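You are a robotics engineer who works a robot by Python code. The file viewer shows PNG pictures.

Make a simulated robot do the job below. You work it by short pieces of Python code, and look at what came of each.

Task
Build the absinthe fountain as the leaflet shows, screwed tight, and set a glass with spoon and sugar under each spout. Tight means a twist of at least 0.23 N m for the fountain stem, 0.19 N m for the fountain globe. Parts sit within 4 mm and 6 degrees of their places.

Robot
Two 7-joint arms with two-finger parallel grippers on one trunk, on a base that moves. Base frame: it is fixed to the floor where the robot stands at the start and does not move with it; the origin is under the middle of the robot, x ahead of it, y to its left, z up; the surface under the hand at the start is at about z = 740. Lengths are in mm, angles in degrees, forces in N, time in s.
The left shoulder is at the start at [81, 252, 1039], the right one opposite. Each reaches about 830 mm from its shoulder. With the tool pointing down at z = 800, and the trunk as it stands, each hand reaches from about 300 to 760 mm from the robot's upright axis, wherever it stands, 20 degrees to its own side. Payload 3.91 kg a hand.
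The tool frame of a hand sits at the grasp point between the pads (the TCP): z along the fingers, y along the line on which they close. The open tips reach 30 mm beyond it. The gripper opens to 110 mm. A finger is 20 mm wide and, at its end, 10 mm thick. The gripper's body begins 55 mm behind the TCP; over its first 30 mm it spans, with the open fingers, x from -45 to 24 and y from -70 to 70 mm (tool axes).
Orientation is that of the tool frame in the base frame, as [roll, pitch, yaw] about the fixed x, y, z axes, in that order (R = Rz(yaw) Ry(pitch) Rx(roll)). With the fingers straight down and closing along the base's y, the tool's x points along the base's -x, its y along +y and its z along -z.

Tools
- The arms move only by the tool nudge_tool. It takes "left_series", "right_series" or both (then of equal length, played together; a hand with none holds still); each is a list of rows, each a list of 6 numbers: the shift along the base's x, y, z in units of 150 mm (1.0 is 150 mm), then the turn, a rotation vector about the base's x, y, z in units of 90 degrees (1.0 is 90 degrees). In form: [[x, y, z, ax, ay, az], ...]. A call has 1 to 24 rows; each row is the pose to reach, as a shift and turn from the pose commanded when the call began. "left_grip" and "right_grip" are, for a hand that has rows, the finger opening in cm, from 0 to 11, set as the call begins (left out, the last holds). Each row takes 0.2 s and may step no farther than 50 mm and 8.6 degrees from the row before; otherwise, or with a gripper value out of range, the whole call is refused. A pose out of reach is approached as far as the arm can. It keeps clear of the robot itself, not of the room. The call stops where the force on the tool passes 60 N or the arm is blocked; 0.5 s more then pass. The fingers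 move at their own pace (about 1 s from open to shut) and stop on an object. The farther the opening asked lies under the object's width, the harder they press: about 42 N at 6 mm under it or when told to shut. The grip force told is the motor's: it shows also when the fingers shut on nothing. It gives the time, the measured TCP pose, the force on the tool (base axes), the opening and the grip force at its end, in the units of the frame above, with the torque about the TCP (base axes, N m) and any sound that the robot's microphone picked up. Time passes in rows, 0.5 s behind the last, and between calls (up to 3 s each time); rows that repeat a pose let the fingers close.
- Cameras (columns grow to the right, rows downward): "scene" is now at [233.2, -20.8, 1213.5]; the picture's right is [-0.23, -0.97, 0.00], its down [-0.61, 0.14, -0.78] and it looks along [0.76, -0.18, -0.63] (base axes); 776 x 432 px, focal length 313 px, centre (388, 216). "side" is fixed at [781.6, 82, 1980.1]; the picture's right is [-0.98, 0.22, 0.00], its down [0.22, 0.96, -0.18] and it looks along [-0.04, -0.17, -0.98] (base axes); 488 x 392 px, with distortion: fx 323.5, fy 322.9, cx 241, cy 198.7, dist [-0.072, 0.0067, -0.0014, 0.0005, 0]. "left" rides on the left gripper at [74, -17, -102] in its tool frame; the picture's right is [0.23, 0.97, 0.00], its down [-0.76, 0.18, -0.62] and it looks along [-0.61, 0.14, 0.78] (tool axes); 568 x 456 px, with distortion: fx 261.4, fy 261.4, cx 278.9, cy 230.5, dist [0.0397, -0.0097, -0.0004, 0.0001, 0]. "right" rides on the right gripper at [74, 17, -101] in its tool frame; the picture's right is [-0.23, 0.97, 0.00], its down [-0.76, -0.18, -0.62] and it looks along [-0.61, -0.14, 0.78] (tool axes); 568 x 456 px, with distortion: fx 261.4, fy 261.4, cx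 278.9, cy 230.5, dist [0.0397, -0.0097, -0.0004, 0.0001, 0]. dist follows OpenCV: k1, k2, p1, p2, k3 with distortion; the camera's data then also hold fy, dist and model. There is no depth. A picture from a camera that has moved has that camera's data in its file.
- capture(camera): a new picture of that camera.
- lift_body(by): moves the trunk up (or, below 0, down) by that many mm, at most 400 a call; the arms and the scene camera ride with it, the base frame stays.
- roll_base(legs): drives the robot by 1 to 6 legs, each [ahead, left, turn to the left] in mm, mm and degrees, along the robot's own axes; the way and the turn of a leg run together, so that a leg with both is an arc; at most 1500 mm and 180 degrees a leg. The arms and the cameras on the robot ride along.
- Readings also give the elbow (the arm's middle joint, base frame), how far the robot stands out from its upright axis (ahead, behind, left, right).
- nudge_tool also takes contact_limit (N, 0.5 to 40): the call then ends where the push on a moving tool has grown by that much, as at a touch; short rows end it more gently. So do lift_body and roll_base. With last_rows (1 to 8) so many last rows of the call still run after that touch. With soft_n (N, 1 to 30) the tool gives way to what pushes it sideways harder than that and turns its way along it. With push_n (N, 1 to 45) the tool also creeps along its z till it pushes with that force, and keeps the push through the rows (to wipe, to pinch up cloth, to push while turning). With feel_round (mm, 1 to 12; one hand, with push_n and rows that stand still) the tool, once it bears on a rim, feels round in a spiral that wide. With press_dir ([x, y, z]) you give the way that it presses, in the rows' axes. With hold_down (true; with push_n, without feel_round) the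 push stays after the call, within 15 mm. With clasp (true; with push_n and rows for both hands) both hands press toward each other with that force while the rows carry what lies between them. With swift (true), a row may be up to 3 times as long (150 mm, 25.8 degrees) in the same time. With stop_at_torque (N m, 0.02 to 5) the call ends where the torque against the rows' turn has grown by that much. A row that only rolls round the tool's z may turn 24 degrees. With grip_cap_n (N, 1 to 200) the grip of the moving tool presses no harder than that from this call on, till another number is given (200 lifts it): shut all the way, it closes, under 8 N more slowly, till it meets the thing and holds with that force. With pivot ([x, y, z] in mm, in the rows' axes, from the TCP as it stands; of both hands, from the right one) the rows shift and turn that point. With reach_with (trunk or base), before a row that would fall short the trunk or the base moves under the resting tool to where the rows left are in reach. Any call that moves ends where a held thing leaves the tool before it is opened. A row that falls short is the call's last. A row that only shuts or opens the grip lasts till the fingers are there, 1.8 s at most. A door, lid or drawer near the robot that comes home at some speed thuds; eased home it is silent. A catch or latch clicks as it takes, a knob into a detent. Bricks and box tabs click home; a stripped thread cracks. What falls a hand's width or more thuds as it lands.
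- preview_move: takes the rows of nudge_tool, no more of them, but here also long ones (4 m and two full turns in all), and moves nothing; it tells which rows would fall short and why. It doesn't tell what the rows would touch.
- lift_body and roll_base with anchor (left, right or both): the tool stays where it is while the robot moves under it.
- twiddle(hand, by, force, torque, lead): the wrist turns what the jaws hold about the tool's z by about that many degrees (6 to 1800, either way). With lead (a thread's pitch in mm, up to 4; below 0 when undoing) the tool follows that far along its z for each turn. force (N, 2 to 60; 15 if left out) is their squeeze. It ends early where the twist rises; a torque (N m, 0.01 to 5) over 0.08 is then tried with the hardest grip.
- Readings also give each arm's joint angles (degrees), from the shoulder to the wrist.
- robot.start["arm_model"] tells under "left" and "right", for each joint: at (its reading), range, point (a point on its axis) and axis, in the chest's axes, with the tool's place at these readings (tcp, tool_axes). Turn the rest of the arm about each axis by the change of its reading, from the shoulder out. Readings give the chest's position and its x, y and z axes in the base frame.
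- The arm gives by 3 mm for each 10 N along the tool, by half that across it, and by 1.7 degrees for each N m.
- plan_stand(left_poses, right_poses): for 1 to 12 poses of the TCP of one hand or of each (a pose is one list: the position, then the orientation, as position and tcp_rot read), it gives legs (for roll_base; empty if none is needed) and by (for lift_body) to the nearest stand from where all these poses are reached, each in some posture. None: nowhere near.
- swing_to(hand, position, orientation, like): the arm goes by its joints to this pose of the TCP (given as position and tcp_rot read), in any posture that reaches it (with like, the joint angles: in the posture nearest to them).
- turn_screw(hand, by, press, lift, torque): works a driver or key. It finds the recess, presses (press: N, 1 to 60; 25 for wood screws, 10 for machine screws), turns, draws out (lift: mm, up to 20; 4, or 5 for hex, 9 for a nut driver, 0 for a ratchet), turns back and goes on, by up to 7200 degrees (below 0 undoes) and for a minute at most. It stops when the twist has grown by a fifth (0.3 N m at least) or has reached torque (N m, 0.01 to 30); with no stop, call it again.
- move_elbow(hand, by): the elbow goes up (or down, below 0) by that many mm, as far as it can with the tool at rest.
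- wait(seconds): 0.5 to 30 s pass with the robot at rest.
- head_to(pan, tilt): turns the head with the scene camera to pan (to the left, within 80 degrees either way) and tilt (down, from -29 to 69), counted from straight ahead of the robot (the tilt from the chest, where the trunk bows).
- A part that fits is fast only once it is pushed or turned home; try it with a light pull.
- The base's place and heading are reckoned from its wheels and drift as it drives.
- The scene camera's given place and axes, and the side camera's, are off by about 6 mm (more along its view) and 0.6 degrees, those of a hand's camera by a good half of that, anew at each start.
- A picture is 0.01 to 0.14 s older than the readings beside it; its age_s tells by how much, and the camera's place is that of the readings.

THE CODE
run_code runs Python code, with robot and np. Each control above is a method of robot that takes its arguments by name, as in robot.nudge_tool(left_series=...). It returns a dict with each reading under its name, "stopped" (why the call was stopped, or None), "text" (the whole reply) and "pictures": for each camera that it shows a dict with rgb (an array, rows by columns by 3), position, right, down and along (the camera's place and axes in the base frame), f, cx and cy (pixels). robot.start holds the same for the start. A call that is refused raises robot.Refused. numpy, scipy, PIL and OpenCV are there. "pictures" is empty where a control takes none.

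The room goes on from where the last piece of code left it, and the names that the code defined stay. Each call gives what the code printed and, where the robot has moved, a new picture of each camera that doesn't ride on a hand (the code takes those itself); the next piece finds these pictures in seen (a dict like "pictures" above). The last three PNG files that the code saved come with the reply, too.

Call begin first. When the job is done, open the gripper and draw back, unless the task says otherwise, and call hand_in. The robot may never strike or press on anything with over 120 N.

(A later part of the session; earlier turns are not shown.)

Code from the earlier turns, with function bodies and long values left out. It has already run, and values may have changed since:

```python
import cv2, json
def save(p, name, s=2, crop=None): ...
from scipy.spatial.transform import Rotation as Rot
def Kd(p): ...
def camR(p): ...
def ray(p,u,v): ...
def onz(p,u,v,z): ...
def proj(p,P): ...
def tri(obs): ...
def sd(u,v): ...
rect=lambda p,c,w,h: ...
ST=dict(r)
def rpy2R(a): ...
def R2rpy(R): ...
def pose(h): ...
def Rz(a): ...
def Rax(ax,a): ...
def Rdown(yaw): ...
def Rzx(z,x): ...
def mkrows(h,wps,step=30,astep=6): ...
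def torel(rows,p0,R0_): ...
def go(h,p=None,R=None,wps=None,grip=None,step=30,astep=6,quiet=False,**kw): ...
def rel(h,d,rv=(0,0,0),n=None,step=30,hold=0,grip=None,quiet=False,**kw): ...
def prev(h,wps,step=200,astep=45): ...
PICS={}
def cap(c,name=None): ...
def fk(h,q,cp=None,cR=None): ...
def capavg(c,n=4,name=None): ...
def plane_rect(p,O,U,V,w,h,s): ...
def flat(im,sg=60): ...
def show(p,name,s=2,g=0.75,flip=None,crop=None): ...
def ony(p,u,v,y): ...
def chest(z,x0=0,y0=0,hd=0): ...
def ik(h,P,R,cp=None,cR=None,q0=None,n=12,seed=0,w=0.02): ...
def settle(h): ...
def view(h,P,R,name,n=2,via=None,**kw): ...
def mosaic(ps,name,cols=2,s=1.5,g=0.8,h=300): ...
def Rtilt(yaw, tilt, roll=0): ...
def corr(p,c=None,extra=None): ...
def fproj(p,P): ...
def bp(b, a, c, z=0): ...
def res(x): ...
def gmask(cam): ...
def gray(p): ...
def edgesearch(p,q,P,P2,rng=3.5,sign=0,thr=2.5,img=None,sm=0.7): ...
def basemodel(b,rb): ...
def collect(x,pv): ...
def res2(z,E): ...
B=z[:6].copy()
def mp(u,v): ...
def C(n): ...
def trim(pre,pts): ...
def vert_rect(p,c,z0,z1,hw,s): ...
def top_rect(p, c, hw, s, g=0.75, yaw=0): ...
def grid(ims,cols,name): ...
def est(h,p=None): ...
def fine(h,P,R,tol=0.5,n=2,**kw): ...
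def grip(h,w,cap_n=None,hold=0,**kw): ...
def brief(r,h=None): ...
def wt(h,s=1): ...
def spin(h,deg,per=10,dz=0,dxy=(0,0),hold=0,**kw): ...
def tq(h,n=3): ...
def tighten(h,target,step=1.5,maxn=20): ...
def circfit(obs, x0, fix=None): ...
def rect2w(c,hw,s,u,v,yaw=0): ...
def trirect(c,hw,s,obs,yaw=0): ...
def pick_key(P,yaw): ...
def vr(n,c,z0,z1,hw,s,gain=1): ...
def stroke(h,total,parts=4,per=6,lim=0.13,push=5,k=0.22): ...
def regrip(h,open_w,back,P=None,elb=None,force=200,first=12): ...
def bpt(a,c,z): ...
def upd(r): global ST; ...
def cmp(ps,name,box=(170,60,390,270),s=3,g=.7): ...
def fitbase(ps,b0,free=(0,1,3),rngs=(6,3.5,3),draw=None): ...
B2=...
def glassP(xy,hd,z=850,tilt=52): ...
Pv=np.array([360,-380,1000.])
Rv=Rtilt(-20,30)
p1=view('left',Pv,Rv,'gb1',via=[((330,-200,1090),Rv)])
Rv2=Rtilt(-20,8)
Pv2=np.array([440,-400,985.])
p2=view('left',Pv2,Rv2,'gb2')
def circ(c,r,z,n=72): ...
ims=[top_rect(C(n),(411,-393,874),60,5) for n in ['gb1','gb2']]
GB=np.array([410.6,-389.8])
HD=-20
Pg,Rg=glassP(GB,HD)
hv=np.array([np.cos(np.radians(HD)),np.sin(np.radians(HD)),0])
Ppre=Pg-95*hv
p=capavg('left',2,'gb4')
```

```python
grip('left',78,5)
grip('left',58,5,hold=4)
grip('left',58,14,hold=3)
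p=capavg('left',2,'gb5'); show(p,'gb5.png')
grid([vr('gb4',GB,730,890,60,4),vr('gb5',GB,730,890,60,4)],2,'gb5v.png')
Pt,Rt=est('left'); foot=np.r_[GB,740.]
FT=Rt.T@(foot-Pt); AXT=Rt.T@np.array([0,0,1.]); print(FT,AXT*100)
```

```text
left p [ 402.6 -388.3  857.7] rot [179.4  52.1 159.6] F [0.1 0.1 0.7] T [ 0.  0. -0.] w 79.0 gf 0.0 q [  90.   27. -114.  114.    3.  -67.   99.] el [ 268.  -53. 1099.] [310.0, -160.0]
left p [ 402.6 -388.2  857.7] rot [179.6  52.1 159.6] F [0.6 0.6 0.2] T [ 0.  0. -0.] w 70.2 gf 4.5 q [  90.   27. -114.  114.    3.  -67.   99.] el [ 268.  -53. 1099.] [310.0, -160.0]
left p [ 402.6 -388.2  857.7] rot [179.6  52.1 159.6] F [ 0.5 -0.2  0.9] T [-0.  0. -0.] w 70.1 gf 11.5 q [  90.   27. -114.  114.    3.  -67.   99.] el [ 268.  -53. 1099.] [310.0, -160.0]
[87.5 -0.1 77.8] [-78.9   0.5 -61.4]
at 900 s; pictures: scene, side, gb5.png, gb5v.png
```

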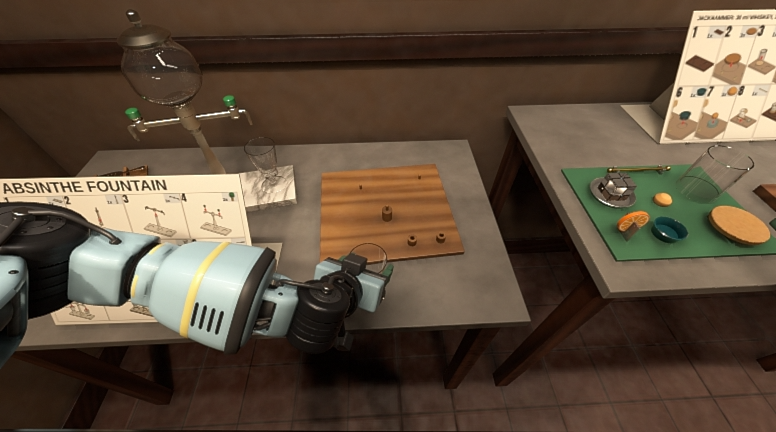

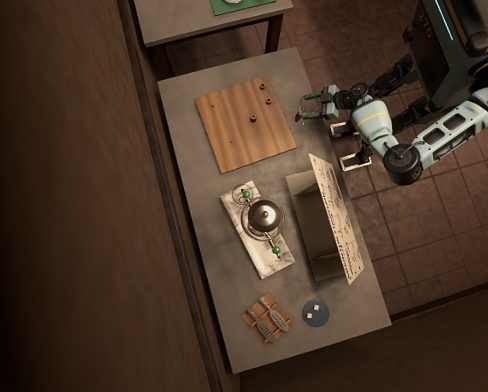

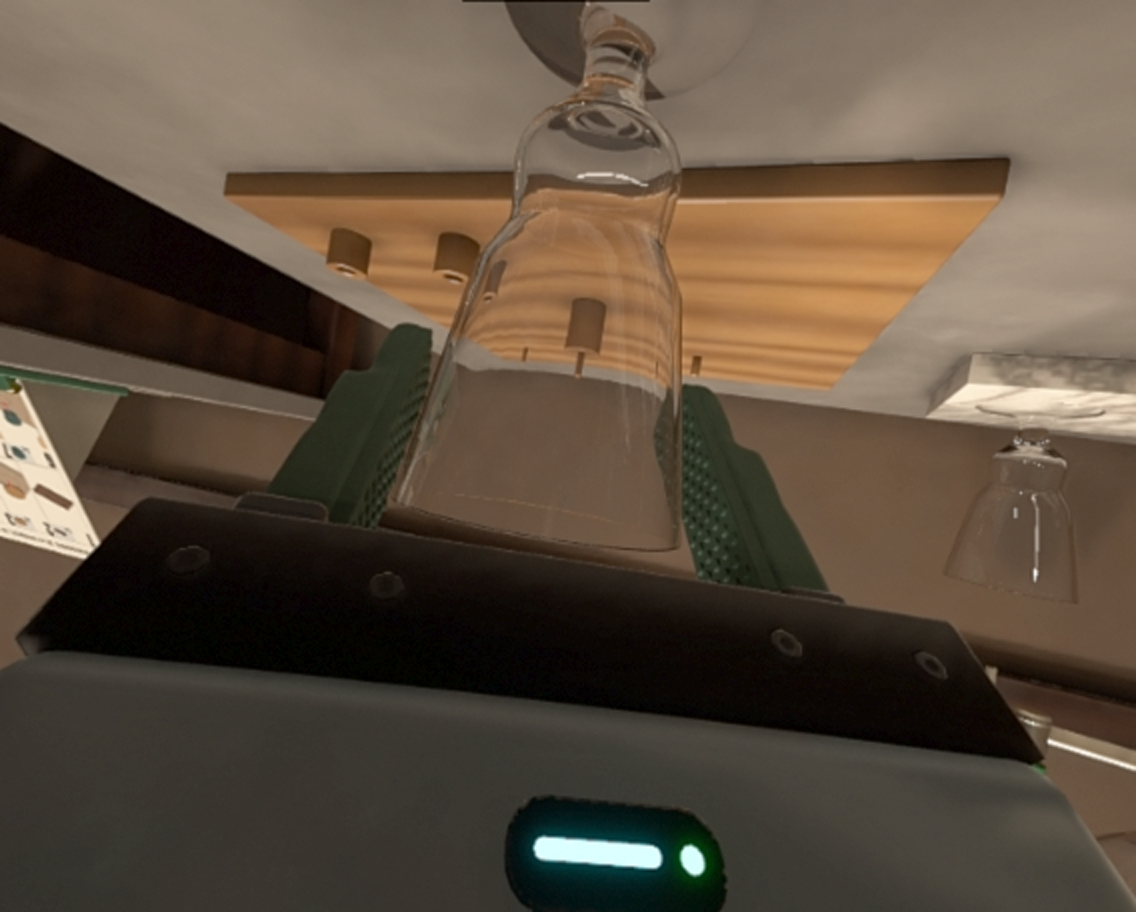

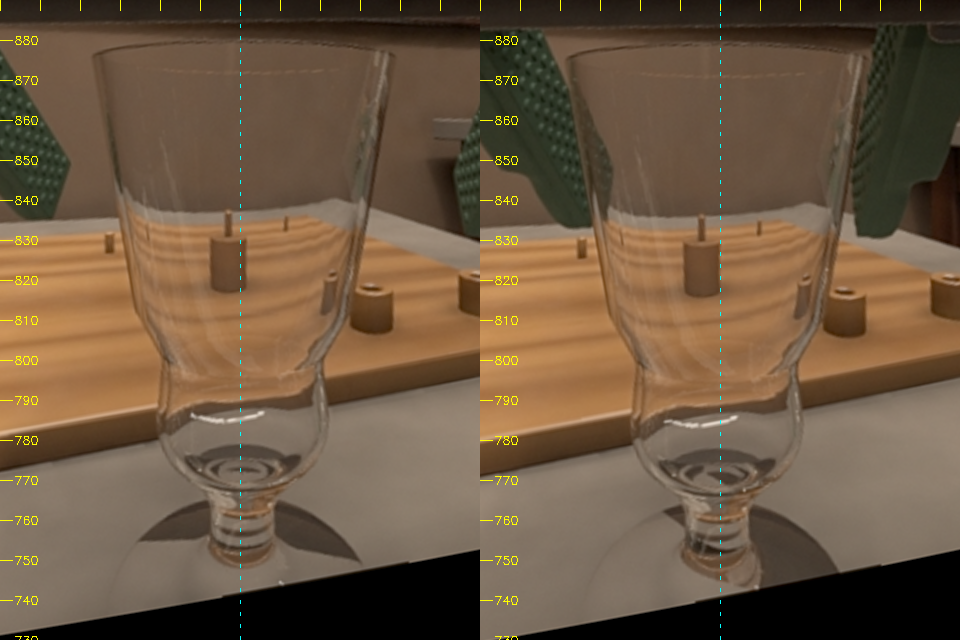

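```python
r0=wt('left',1); f0=np.array(r0['left_mean force'])
rel('left',[0,0,20],step=5)
r1=wt('left',1); print('dF',np.array(r1['left_mean force'])-f0)
p=capavg('left',2,'gb6')
wps=[((385,-385,1000),Rtilt(-20,52)),((320,-300,1060),Rtilt(-25,52)),((320,-10,1060),Rtilt(-40,52))]
prev('left',wps)
grid([cv2.resize(PICS[n]['rgb'].astype(np.uint8),None,fx=1.5,fy=1.5) for n in ['gb5','gb6']],2,'gb6.png')
```

```text
left p [ 402.6 -388.2  857.7] rot [179.6  52.1 159.6] F [0.7 0.2 0.1] T [ 0.  0. -0.] w 70.1 gf 11.7 q [  90.   27. -114.  114.    3.  -67.   99.] el [ 268.  -53. 1099.]
left p [ 402.1 -388.   878.1] rot [179.6  52.1 159.6] F [-0.2 -0.2 -2.8] T [ 0.  0. -0.] w 70.1 gf 11.9 q [  92.   27. -113.  117.    6.  -69.   98.] el [ 271.  -53. 1109.] [310.0, -160.0]
left p [ 402.2 -387.9  877.9] rot [179.6  52.1 159.6] F [ 0.  -0.9 -1.7] T [-0.  0. -0.] w 70.1 gf 12.0 q [  92.   27. -113.  117.    6.  -69.   98.] el [ 271.  -53. 1109.]
dF [-0.3 -0.3 -2.4]
left hand would fall short: row 2, 3, 4 (row 2: joint 4 at its end (1 is at the shoulder); short by 50.0 mm and 2.0 degrees; another posture of the arm reaches the last pose; with reach_with the robot looks for a place from which the rows are in reach)
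at 903 s; pictures: scene, side, gb6.png
```

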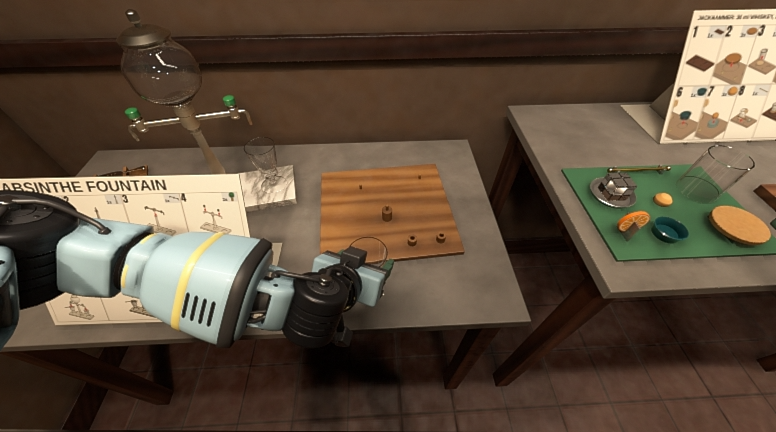

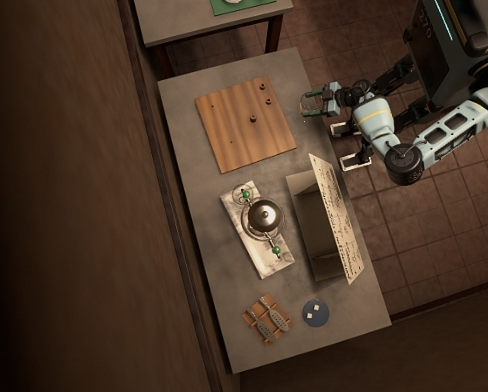

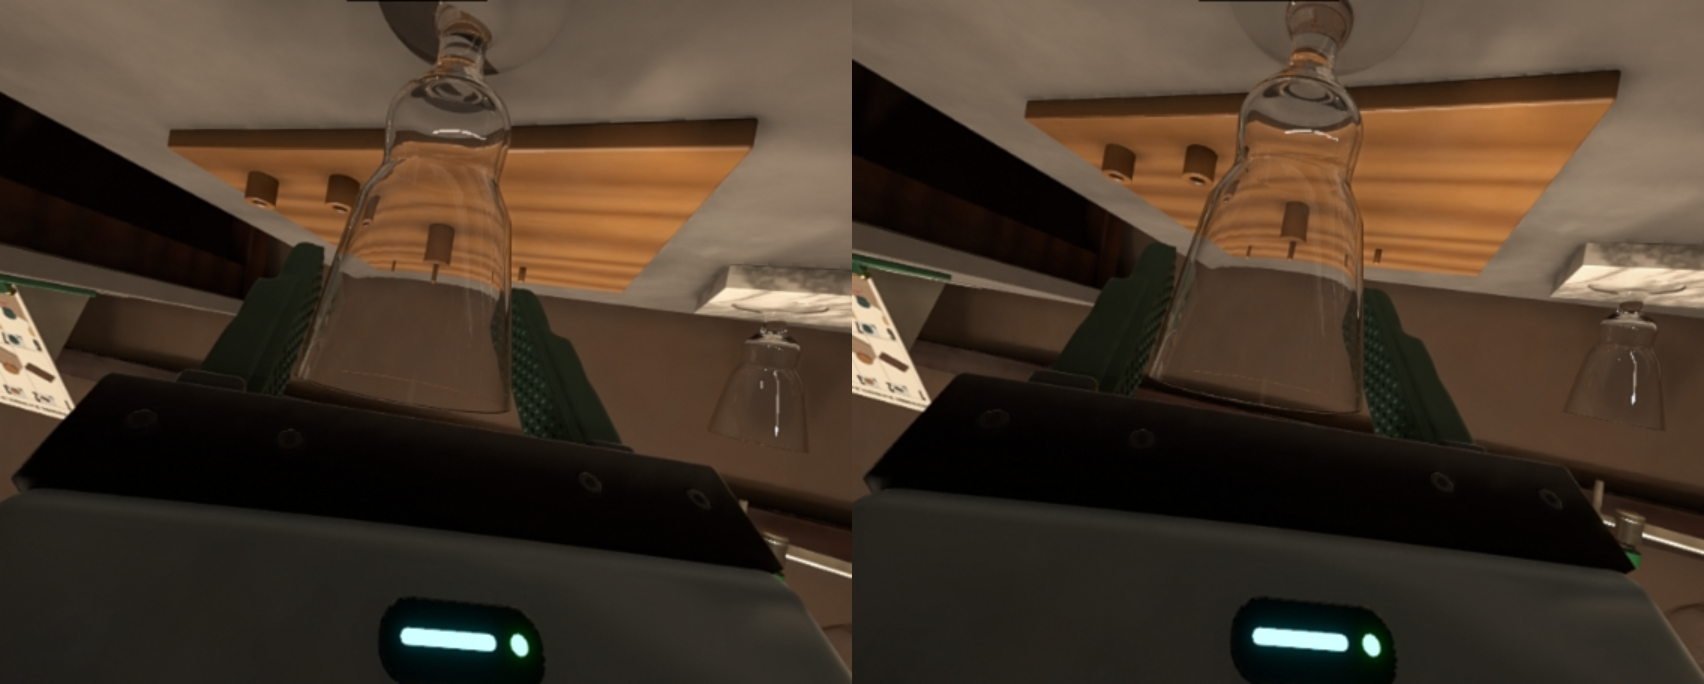

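```python
rel('left',[0,0,50],step=15)
r=upd(robot.roll_base(legs=[[-140,0,0]])); print(r['stopped'], r['robot x, y, heading']); brief(r,'left')
wps=[((310,-250,980),Rtilt(-30,52)),((310,0,1000),Rtilt(-60,52))]
prev('left',wps,step=60,astep=15)
```

```text
left p [ 402.4 -388.2  926.5] rot [179.4  52.  159.5] F [-0.5  0.3 -1.7] T [0. 0. 0.] w 70.1 gf 12.0 q [  97.   29. -110.  122.   12.  -71.   95.] el [ 274.  -42. 1138.] [310.0, -160.0]
None [-198.8, -432.1, 0.1]
left p [ 264.1 -388.8  925.7] rot [179.5  52.  159.6] F [-0.1  0.  -1.9] T [0. 0. 0.] w 70.1 gf 11.4 q [  97.   29. -110.  122.   12.  -71.   96.] el [ 137.  -44. 1140.]
every row is in reach
at 906 s; pictures: scene, side
```

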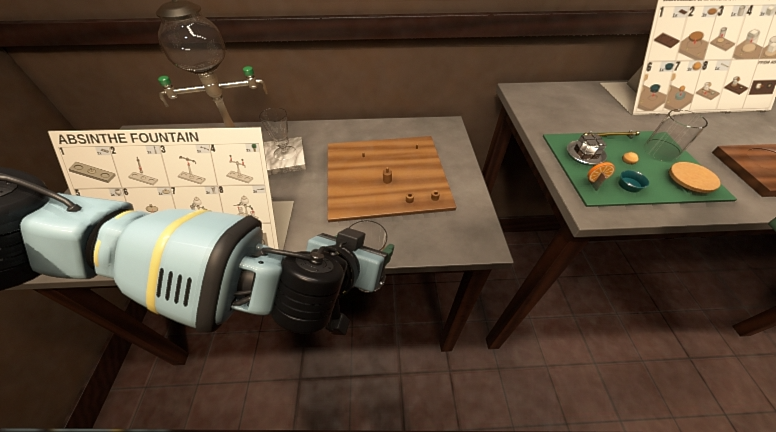

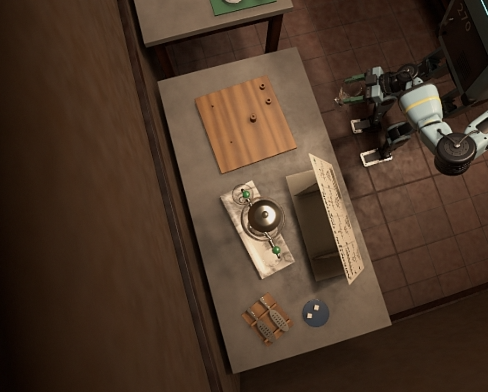

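```python
wps=[((295,-250,980),Rtilt(-30,52)),((295,-55,1000),Rtilt(-55,52))]
r=go('left',wps=wps,step=22,astep=4)
print(r['stands out'])
t,TR,pts,_=fk('left',r['left_joint angles']); print(np.round(pts))
p=capavg('left',2,'gb7'); show(p,'gb7.png',s=1.5)
```

```text
left p [293.8 -53.1 998.9] rot [179.9  52.2 125. ] F [-0.2  0.8 -2.1] T [ 0.  0. -0.] w 70.2 gf 12.5 q [ 123.   80. -122.  101.  138.  -36.  -66.] el [ -76.  146. 1214.] [110.0, -240.0]
[549.0, 280.0, 641.0, 646.0]
[[-159. -250. 1205.]
 [-159. -180. 1205.]
 [-143.  -82. 1209.]
 [ -77.  143. 1210.]
 [  21.  139. 1180.]
 [ 207.   69. 1116.]
 [ 232.   33. 1082.]]
at 910 s; pictures: scene, side, gb7.png
```

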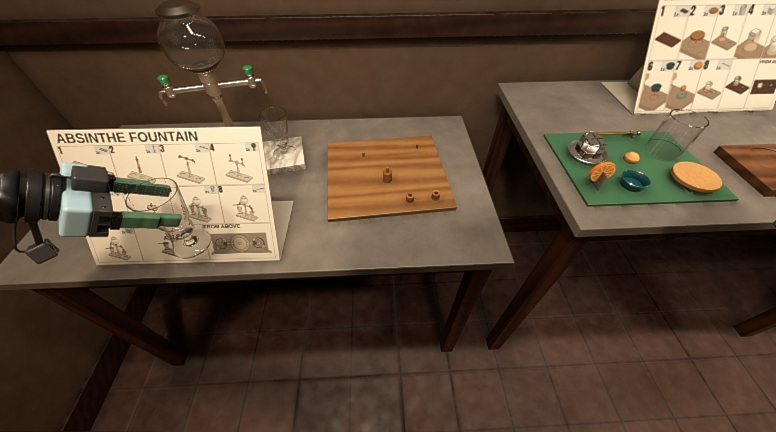

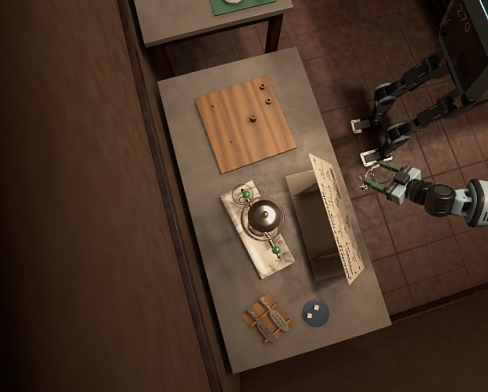

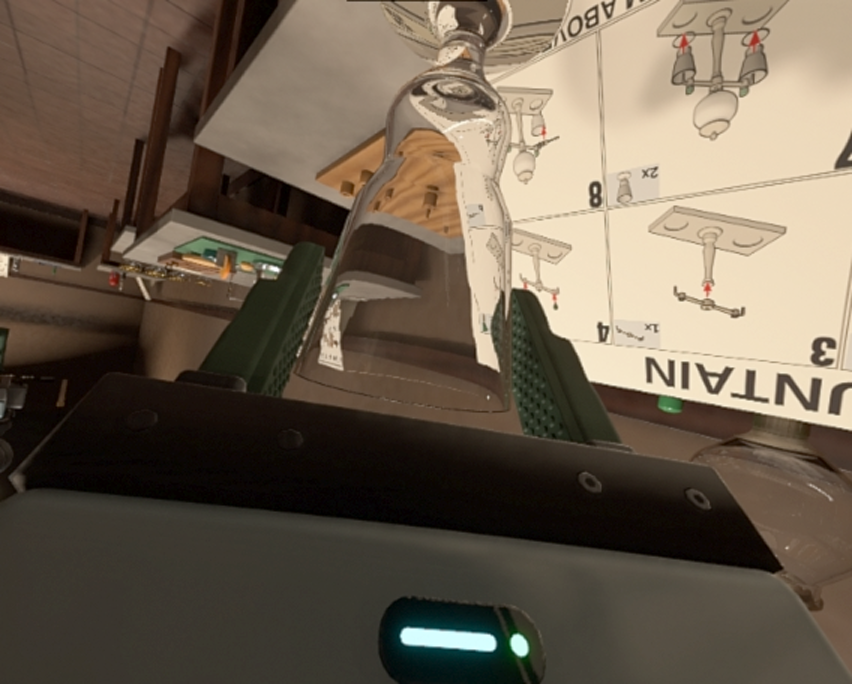

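```python
r=upd(robot.roll_base(legs=[[0,420,0]])); print(r['stopped'], r['robot x, y, heading']); brief(r,'left')
```

```text
None [-194.9, -13.3, 0.2]
left p [294.6 364.6 998.5] rot [179.8  52.2 125.1] F [ 0.  -0.3 -2. ] T [-0.  0.  0.] w 70.2 gf 12.2 q [ 123.   80. -122.  102.  138.  -36.  -66.] el [ -76.  563. 1211.]
at 914 s; pictures: scene, side
```

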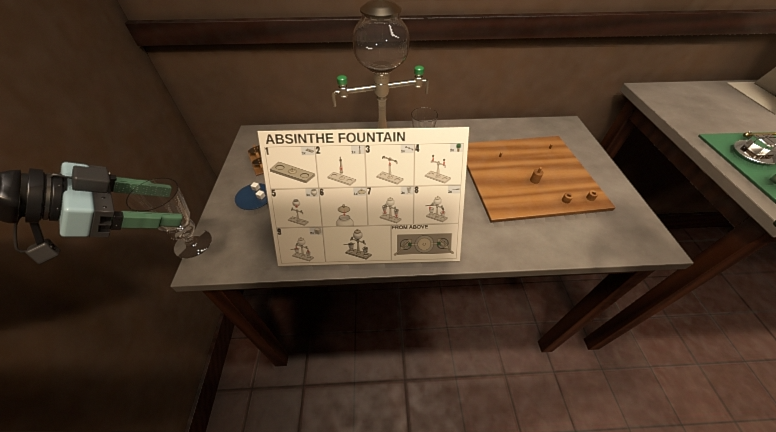

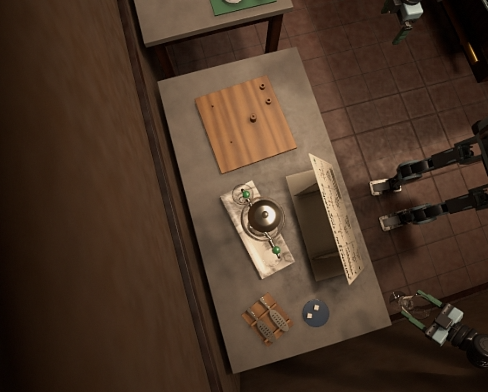

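```python
r=upd(robot.roll_base(legs=[[365,0,0]])); print(r['stopped'], r['robot x, y, heading']); brief(r,'left')
p=capavg('left',3,'gl1'); show(p,'gl1.png')
print(B2 if 'B2' in globals() else B)
```

```text
None [164.3, -9.4, -0.0]
left p [ 656.7  367.3 1000.1] rot [179.7  52.2 125.1] F [-0.8  0.7 -3.4] T [ 0.  0. -0.] w 70.2 gf 12.3 q [ 123.   80. -122.  102.  138.  -36.  -66.] el [ 288.  563. 1211.]
[697.8   3.  762.9  14.2 347.6 138.6]
at 917 s; pictures: scene, side, gl1.png
```

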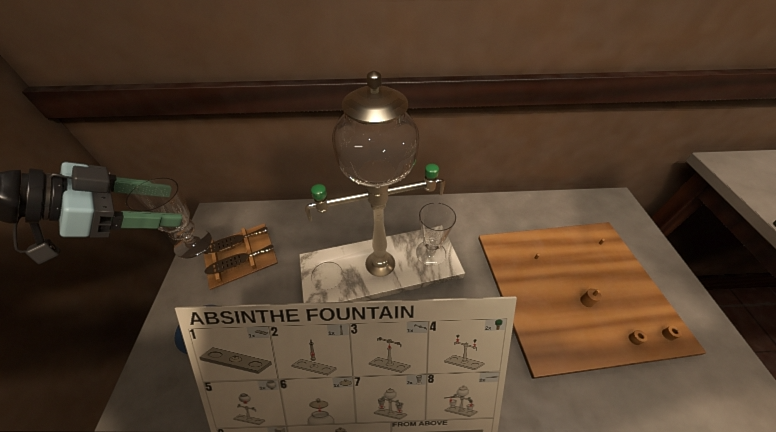

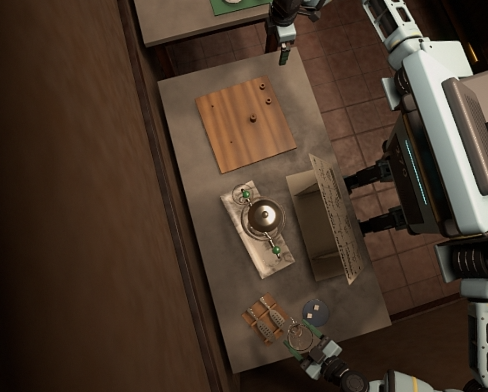

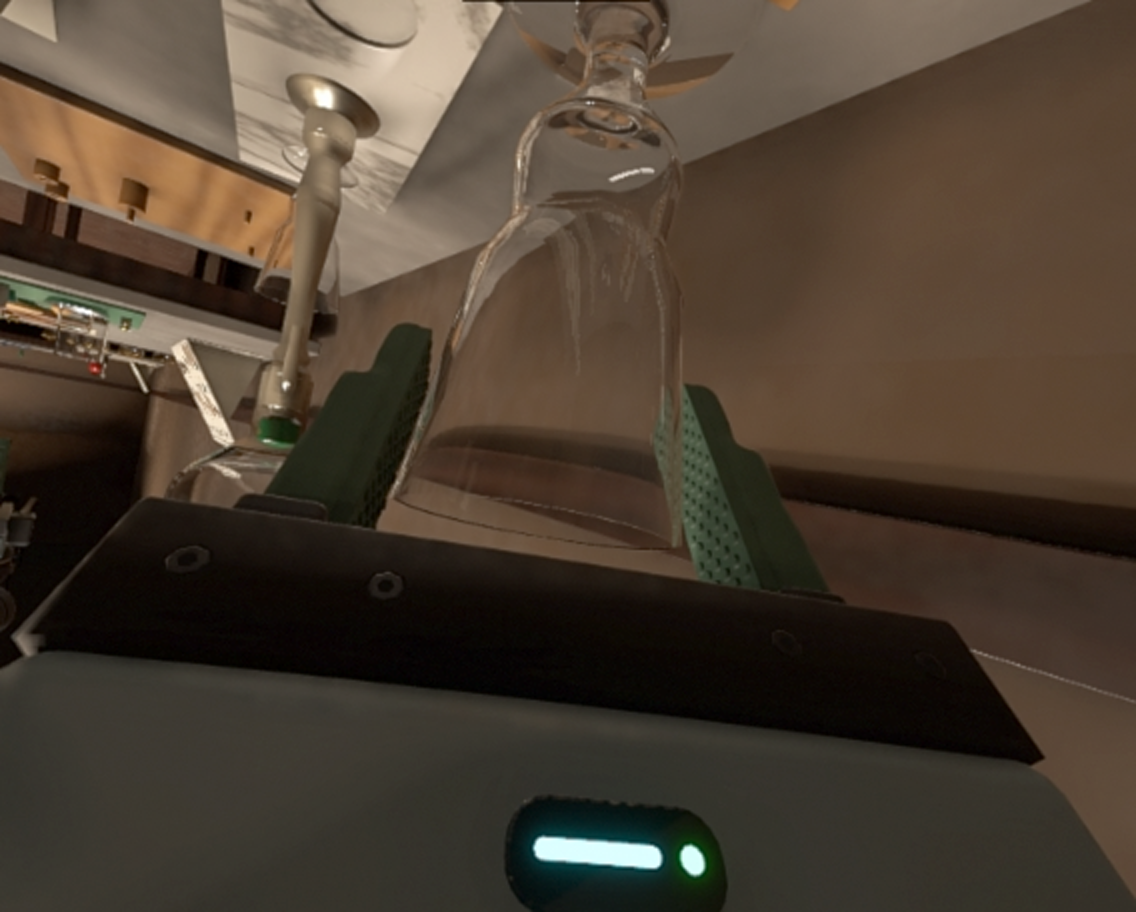

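```python
def arm(h):
    t,TR,pts,_=fk(h,ST[h+'_joint angles']); return np.round(pts[3:])
w1=(np.array([665,275,925.]),Rtilt(-55,52)); w2=(np.array([670,265,915.]),Rtilt(-105,52))
prev('left',[w1,w2],step=60,astep=15)
go('left',wps=[w1],step=15,astep=4); wt('left',.5); capavg('left',3,'gl2'); print(arm('left'))
go('left',wps=[w2],step=15,astep=4); wt('left',.5); capavg('left',3,'gl3'); print(arm('left'))
for n in ['gl1','gl2','gl3']:
    fitbase([n],B2,rngs=(10,6,3.5,3))
B3=fitbase(['gl1','gl2','gl3'],B2,rngs=(10,6,3.5,3))
def drawbase(n,b,s=1.5):
    q=C(n); im=cv2.resize((255*(q['rgb']/255)**.75).astype(np.uint8),None,fx=s,fy=s,interpolation=cv2.INTER_CUBIC)
    P,_,_=basemodel(b,33.74)
    ok=((P-q['position'])@q['along'])>20
    for u,v in fproj(q,P[ok])[::2]: cv2.circle(im,(int((u+.5)*s),int((v+.5)*s)),1,(0,255,255),-1)
    return im
grid([drawbase(n,B3) for n in ['gl2','gl3']],2,'glb.png')
```

```text
every row is in reach
left p [667.2 276.2 924.8] rot [-179.9   52.   125.1] F [-0.3 -0.4 -2.5] T [ 0.  0. -0.] w 70.2 gf 12.3 q [ 108.   68. -119.  104.  134.  -17.  -61.] el [ 352.  541. 1192.] [130.0, -250.0]
left p [667.  276.3 925. ] rot [-179.9   52.   125.1] F [-0.6  0.2 -3. ] T [ 0.  0. -0.] w 70.2 gf 11.7 q [ 108.   68. -119.  104.  134.  -17.  -61.] el [ 352.  541. 1192.]
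[[ 350.  540. 1191.]
 [ 435.  511. 1141.]
 [ 580.  398. 1041.]
 [ 605.  363. 1008.]]
left p [669.7 264.  915.3] rot [-179.9   52.    75.2] F [ 0.1 -0.1 -2. ] T [ 0.1 -0.   0. ] w 70.2 gf 12.3 q [  95.   51. -100.   70.  144.  -73. -104.] el [ 428.  477. 1148.] [70.0, -280.0]
left p [669.6 264.  915.3] rot [-179.9   52.    75.3] F [ 0.6 -0.8 -2.2] T [ 0. -0.  0.] w 70.2 gf 11.9 q [  95.   51. -100.   70.  144.  -72. -104.] el [ 428.  477. 1148.]
[[ 429.  480. 1147.]
 [ 525.  476. 1109.]
 [ 706.  409. 1031.]
 [ 695.  367.  998.]]
base [696.   12.  762.9  14.5] n 117 med 0.11
base [695.8   8.3 762.9  14.4] n 116 med 0.3
base [697.6  10.3 762.9  10.5] n 127 med 0.75
base [696.2   9.  762.9  14.3] n 329 med 0.54
at 923 s; pictures: scene, side, glb.png
```

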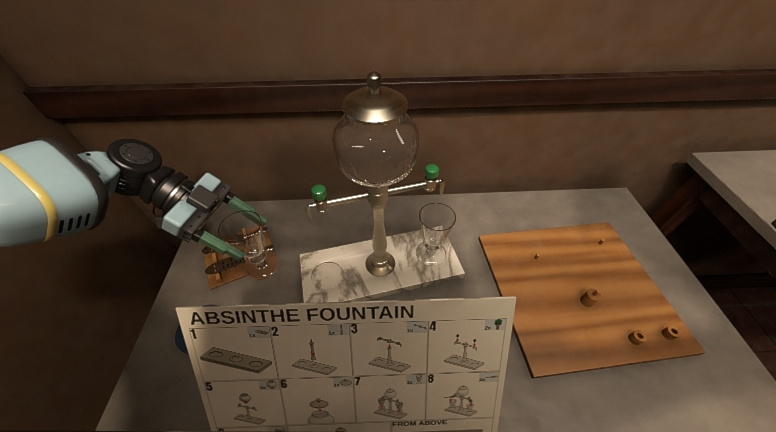

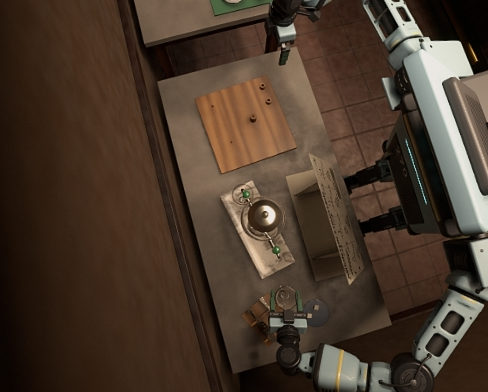

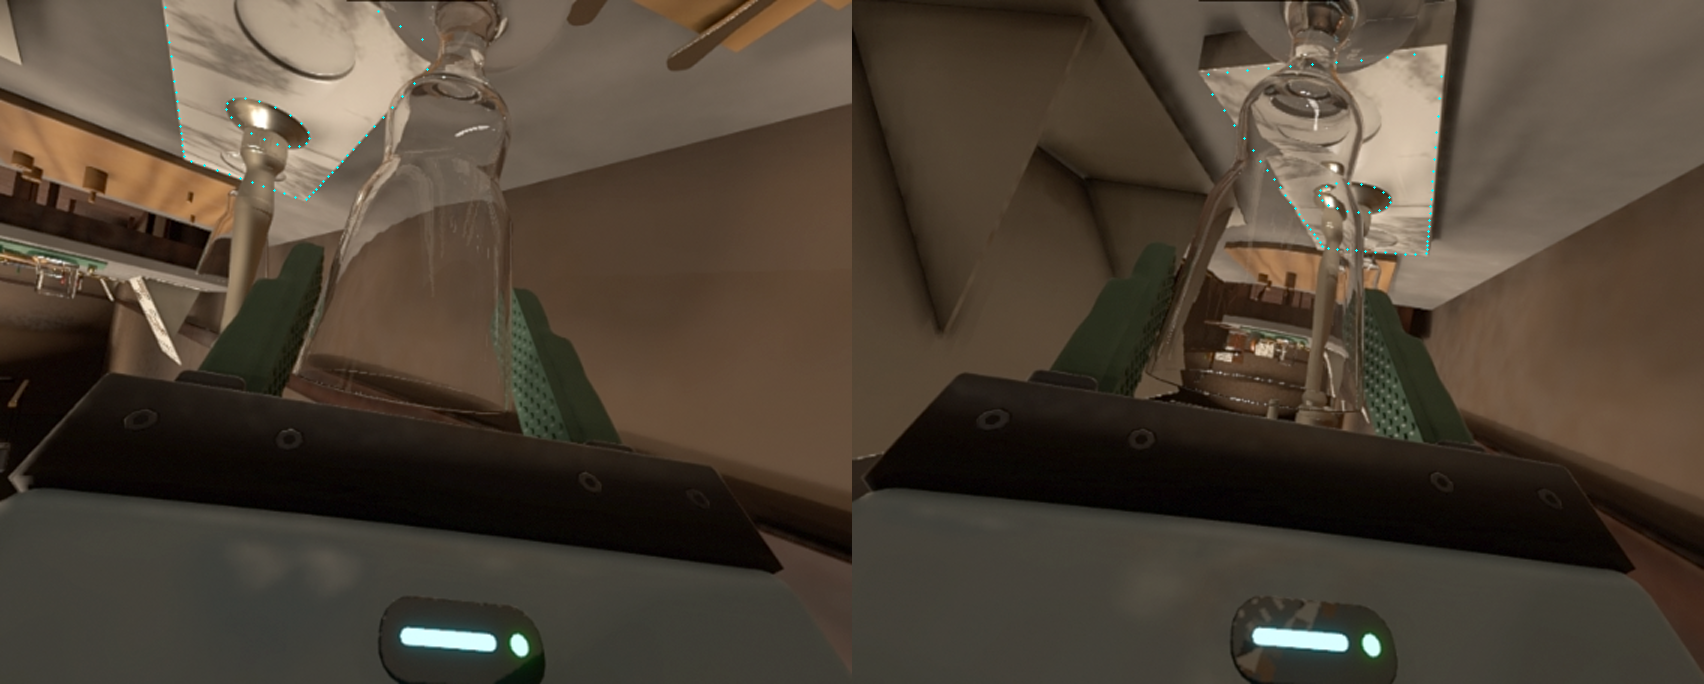

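```python
w3=(np.array([690,240,895.]),Rtilt(-125,52)); w4=(np.array([672,225,890.]),Rtilt(-58,52))
prev('left',[w3,w4],step=60,astep=15)
go('left',wps=[w3],step=15,astep=4); wt('left',.5); capavg('left',3,'gl4'); print(arm('left'))
go('left',wps=[w4],step=15,astep=4); wt('left',.5); capavg('left',3,'gl5'); print(arm('left'))
for n in ['gl4','gl5']: fitbase([n],B3,rngs=(6,3.5,3))
RL=np.array([666.3,124.7])
def circim(im,c,r,s,col=(0,255,255),n=36):
    for a in np.linspace(0,2*np.pi,n,endpoint=False):
        cv2.circle(im,(int(round(c[0]+r*s*np.cos(a))),int(round(c[1]+r*s*np.sin(a)))),1,col,-1)
    return im
ims=[circim(top_rect(C(n),np.r_[RL,762],60,4),(240,240),34.5,4) for n in ['gl2','gl4','gl5']]
grid(ims,3,'recl.png'); grid([drawbase(n,B3) for n in ['gl4','gl5']],2,'glb.png')
```

```text
every row is in reach
left p [689.3 238.3 894.1] rot [-180.    52.2   54.8] F [-0.5 -0.8 -2. ] T [-0. -0.  0.] w 70.2 gf 12.7 q [  93.   32.  -99.   44.  140.  -94. -121.] el [ 493.  392. 1121.] [50.0, -300.0]
left p [689.2 238.5 894. ] rot [-180.    52.2   54.9] F [ 0.3  0.3 -1.9] T [ 0. -0. -0.] w 70.2 gf 12.3 q [  93.   32.  -99.   44.  140.  -94. -121.] el [ 488.  392. 1122.]
[[ 489.  392. 1121.]
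 [ 585.  402. 1087.]
 [ 775.  362. 1011.]
 [ 750.  326.  977.]]
left p [672.1 226.  891.2] rot [179.9  51.6 121.6] F [-0.2  0.5 -2.8] T [ 0.  0. -0.] w 70.2 gf 12.0 q [  98.   61. -111.  102.  123.  -15.  -53.] el [ 382.  518. 1158.] [130.0, -260.0]
left p [672.1 226.2 890.9] rot [-180.    51.6  121.5] F [ 0.4 -0.8 -2.3] T [0.  0.1 0. ] w 70.2 gf 12.3 q [  98.   61. -110.  102.  123.  -16.  -53.] el [ 382.  518. 1158.]
[[ 381.  518. 1160.]
 [ 462.  481. 1108.]
 [ 593.  352. 1009.]
 [ 616.  315.  975.]]
base [697.   11.7 762.9  15.9] n 92 med 0.4
base [696.4  12.7 762.9  14.4] n 121 med 0.26
at 929 s; pictures: scene, side, recl.png, glb.png
```

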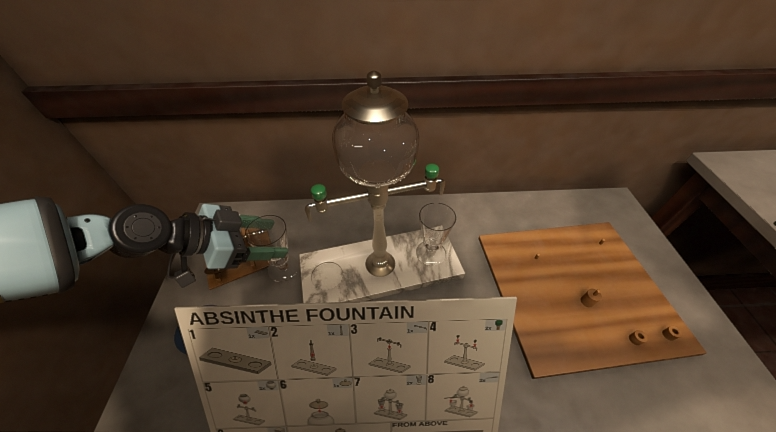

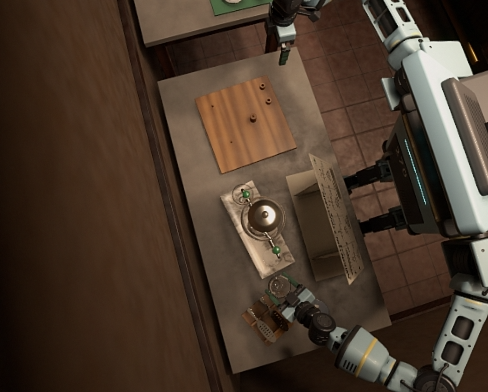

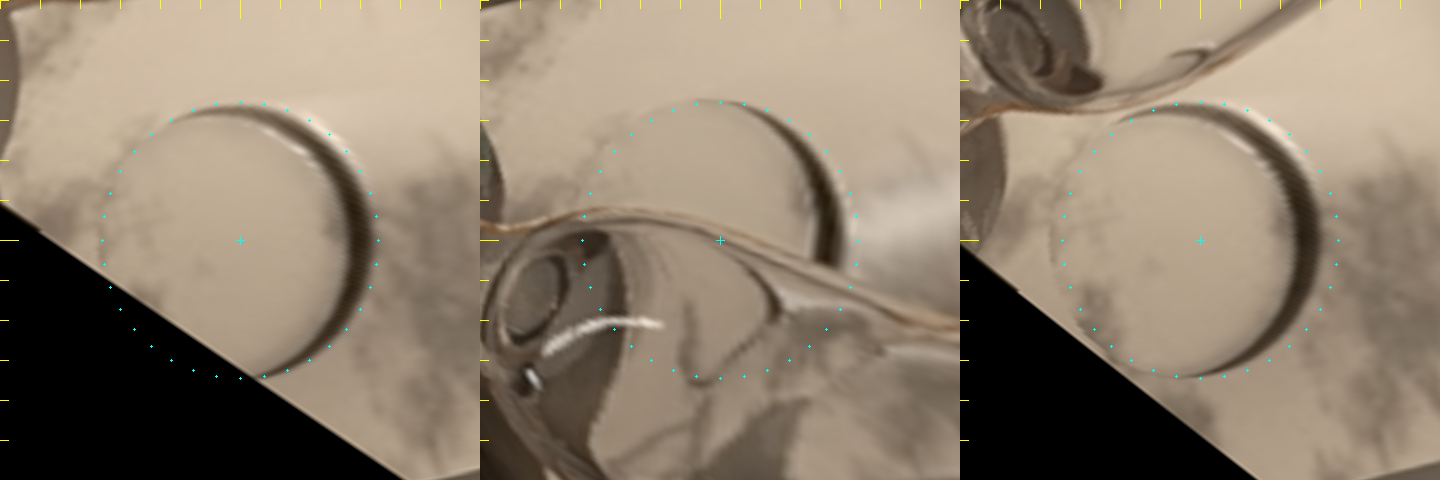

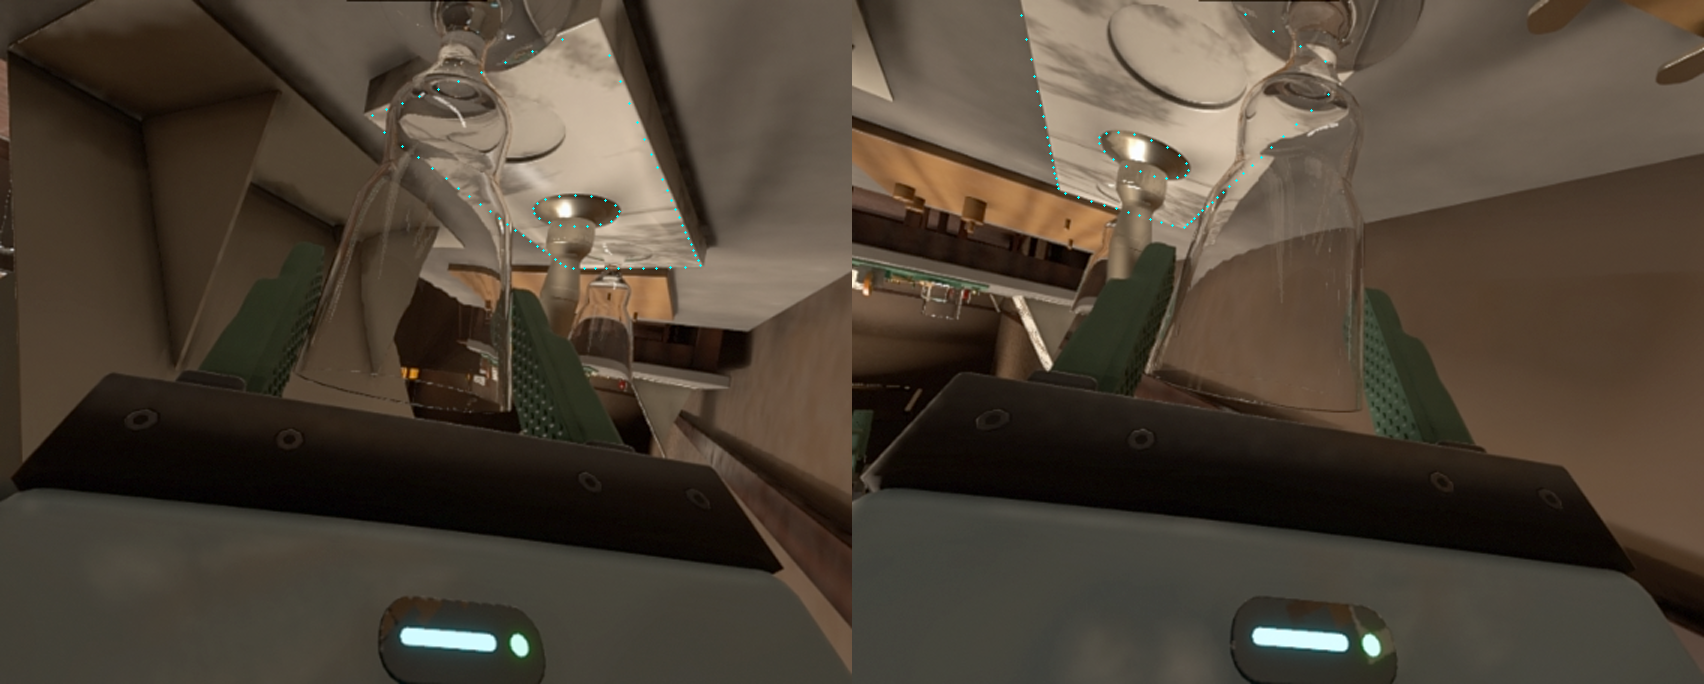

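```python
RL=np.array([666.5,126.9]); B3=np.array([696.3,11.2,762.9,14.4,347.6,138.6])
Rp=Rtilt(-70,52); 
# make glass axis exactly vertical
ax=Rp@AXT; Rp=Rot.align_vectors([[0,0,1]],[ax])[0].as_matrix()@Rp
hv=np.array([np.cos(np.radians(-70)),np.sin(np.radians(-70)),0])
Ph=np.r_[RL,773]-Rp@FT; print(Ph)
go('left',Ph-70*hv,Rp,step=12,astep=3); capavg('left',3,'gl6')
r=go('left',Ph,Rp,step=8,contact_limit=3)
fine('left',Ph,Rp); capavg('left',3,'gl7'); print(arm('left'))
for n in ['gl6','gl7']: fitbase([n],B3,rngs=(4,3))
grid([drawbase(n,B3) for n in ['gl6','gl7']],2,'glb.png')
r=upd(robot.head_to(pan=12,tilt=42)); p=capavg('scene',3,'gls'); show(p,'gls.png',s=5,crop=(300,150,520,380))
```

```text
[663.5 133.9 889.8]
left p [637.9 197.9 890. ] rot [179.   52.3 109.7] F [-0.1  0.2 -2.6] T [0. 0. 0.] w 70.2 gf 12.7 q [  93.   61. -106.  104.  127.  -22.  -65.] el [ 379.  521. 1148.] [120.0, -260.0]
left p [664.7 135.  889.3] rot [179.8  52.1 109.7] F [-0.5 -0.4 -1.6] T [-0.  0.  0.] w 70.2 gf 12.5 q [  98.   50. -111.  101.  123.  -17.  -55.] el [ 436.  480. 1153.] [130.0, -260.0]
fine left [663.3 133.5 890.2] err [-0.1 -0.4  0.4] [-0.   0.1 -0.1]
[[ 433.  480. 1153.]
 [ 505.  427. 1102.]
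 [ 612.  275. 1006.]
 [ 627.  234.  973.]]
base [695.   13.8 762.9  14.4] n 125 med 0.31
base [695.4  12.6 762.9  14.5] n 107 med 0.41
at 935 s; pictures: scene, side, glb.png, gls.png
```

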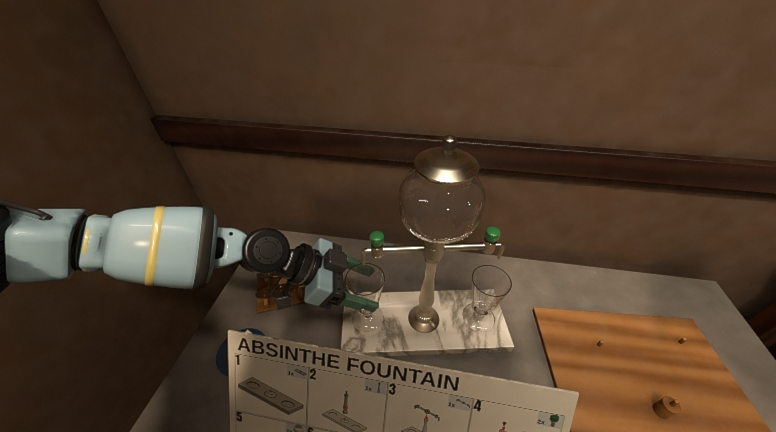

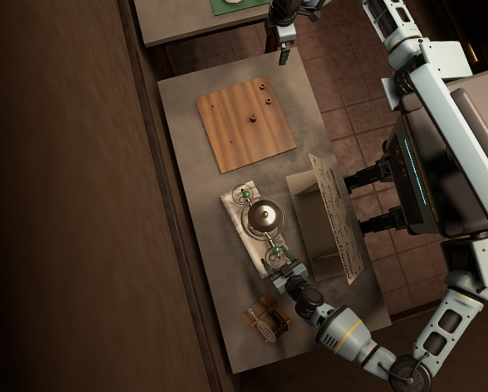

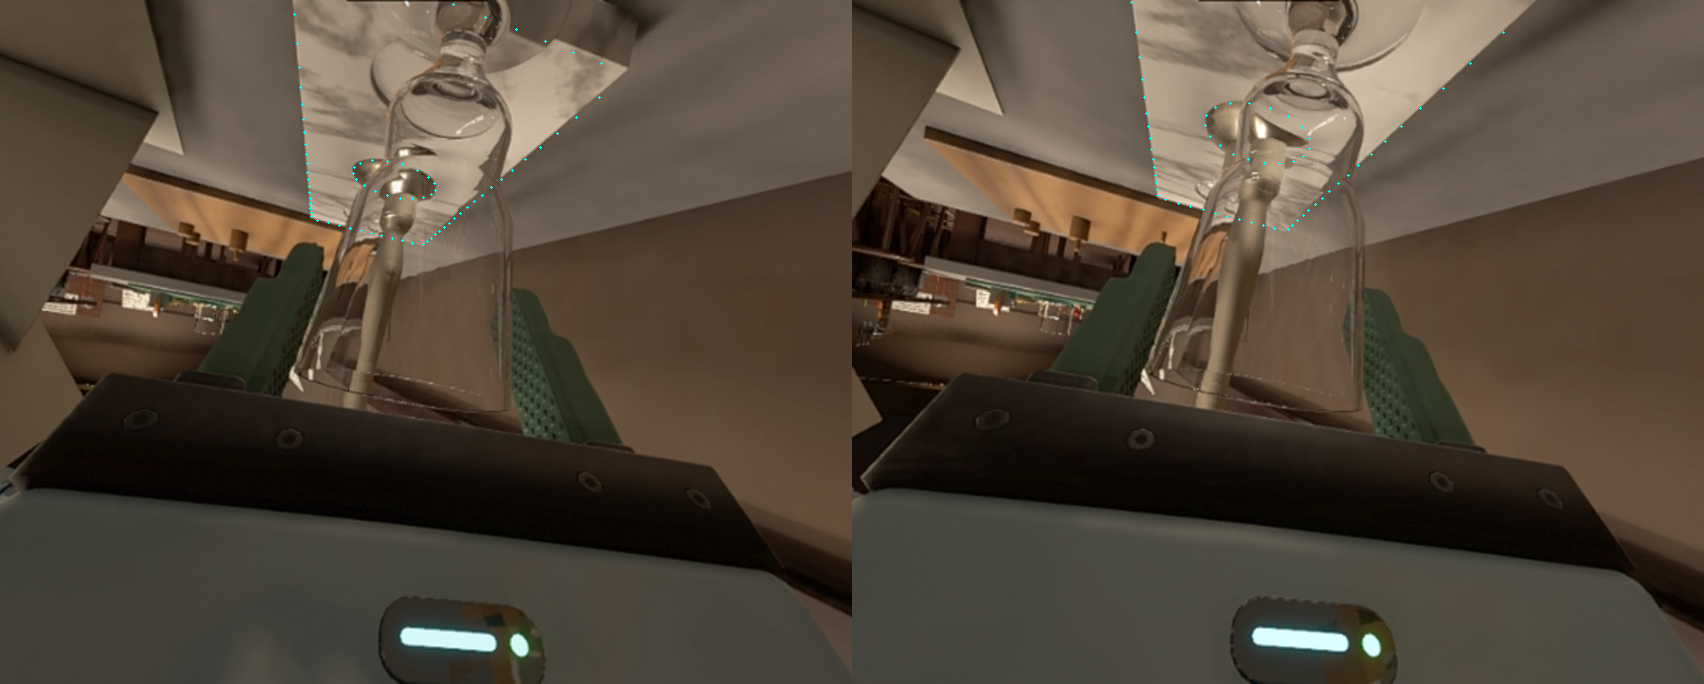

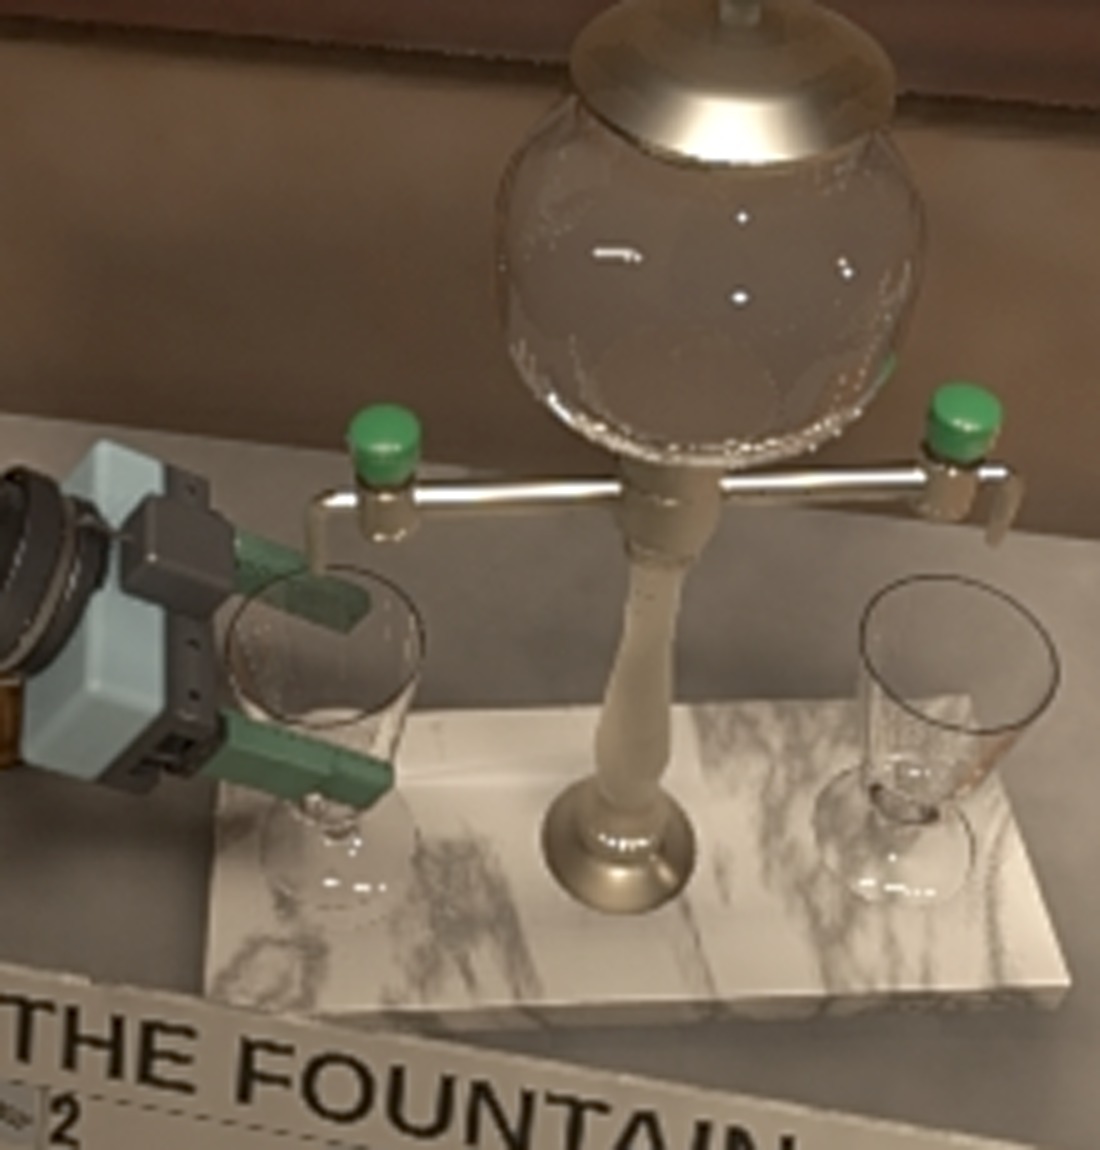

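```python
for ns in [['gl1','gl2','gl4','gl5','gl6','gl7'],['gl5','gl6','gl7'],['gl1','gl2','gl6']]:
    b=fitbase(ns,B3,free=(0,1,2,3),rngs=(4,3,2.5)); print(bp(b,119.5,0))
ims=[circim(top_rect(C(n),np.r_[RL,762],60,4),(240,240),34.5,4) for n in ['gl5','gl6','gl7']]
grid(ims,3,'recl.png')
```

```text
base [696.3   9.7 761.9  14.4] n 677 med 0.44
[[666.6 125.5 761.9]]
base [696.1  10.3 761.7  14.4] n 353 med 0.47
[[666.4 126.1 761.7]]
base [696.2   9.2 762.3  14.4] n 359 med 0.47
[[666.4 124.9 762.3]]
at 935 s; pictures: recl.png
```

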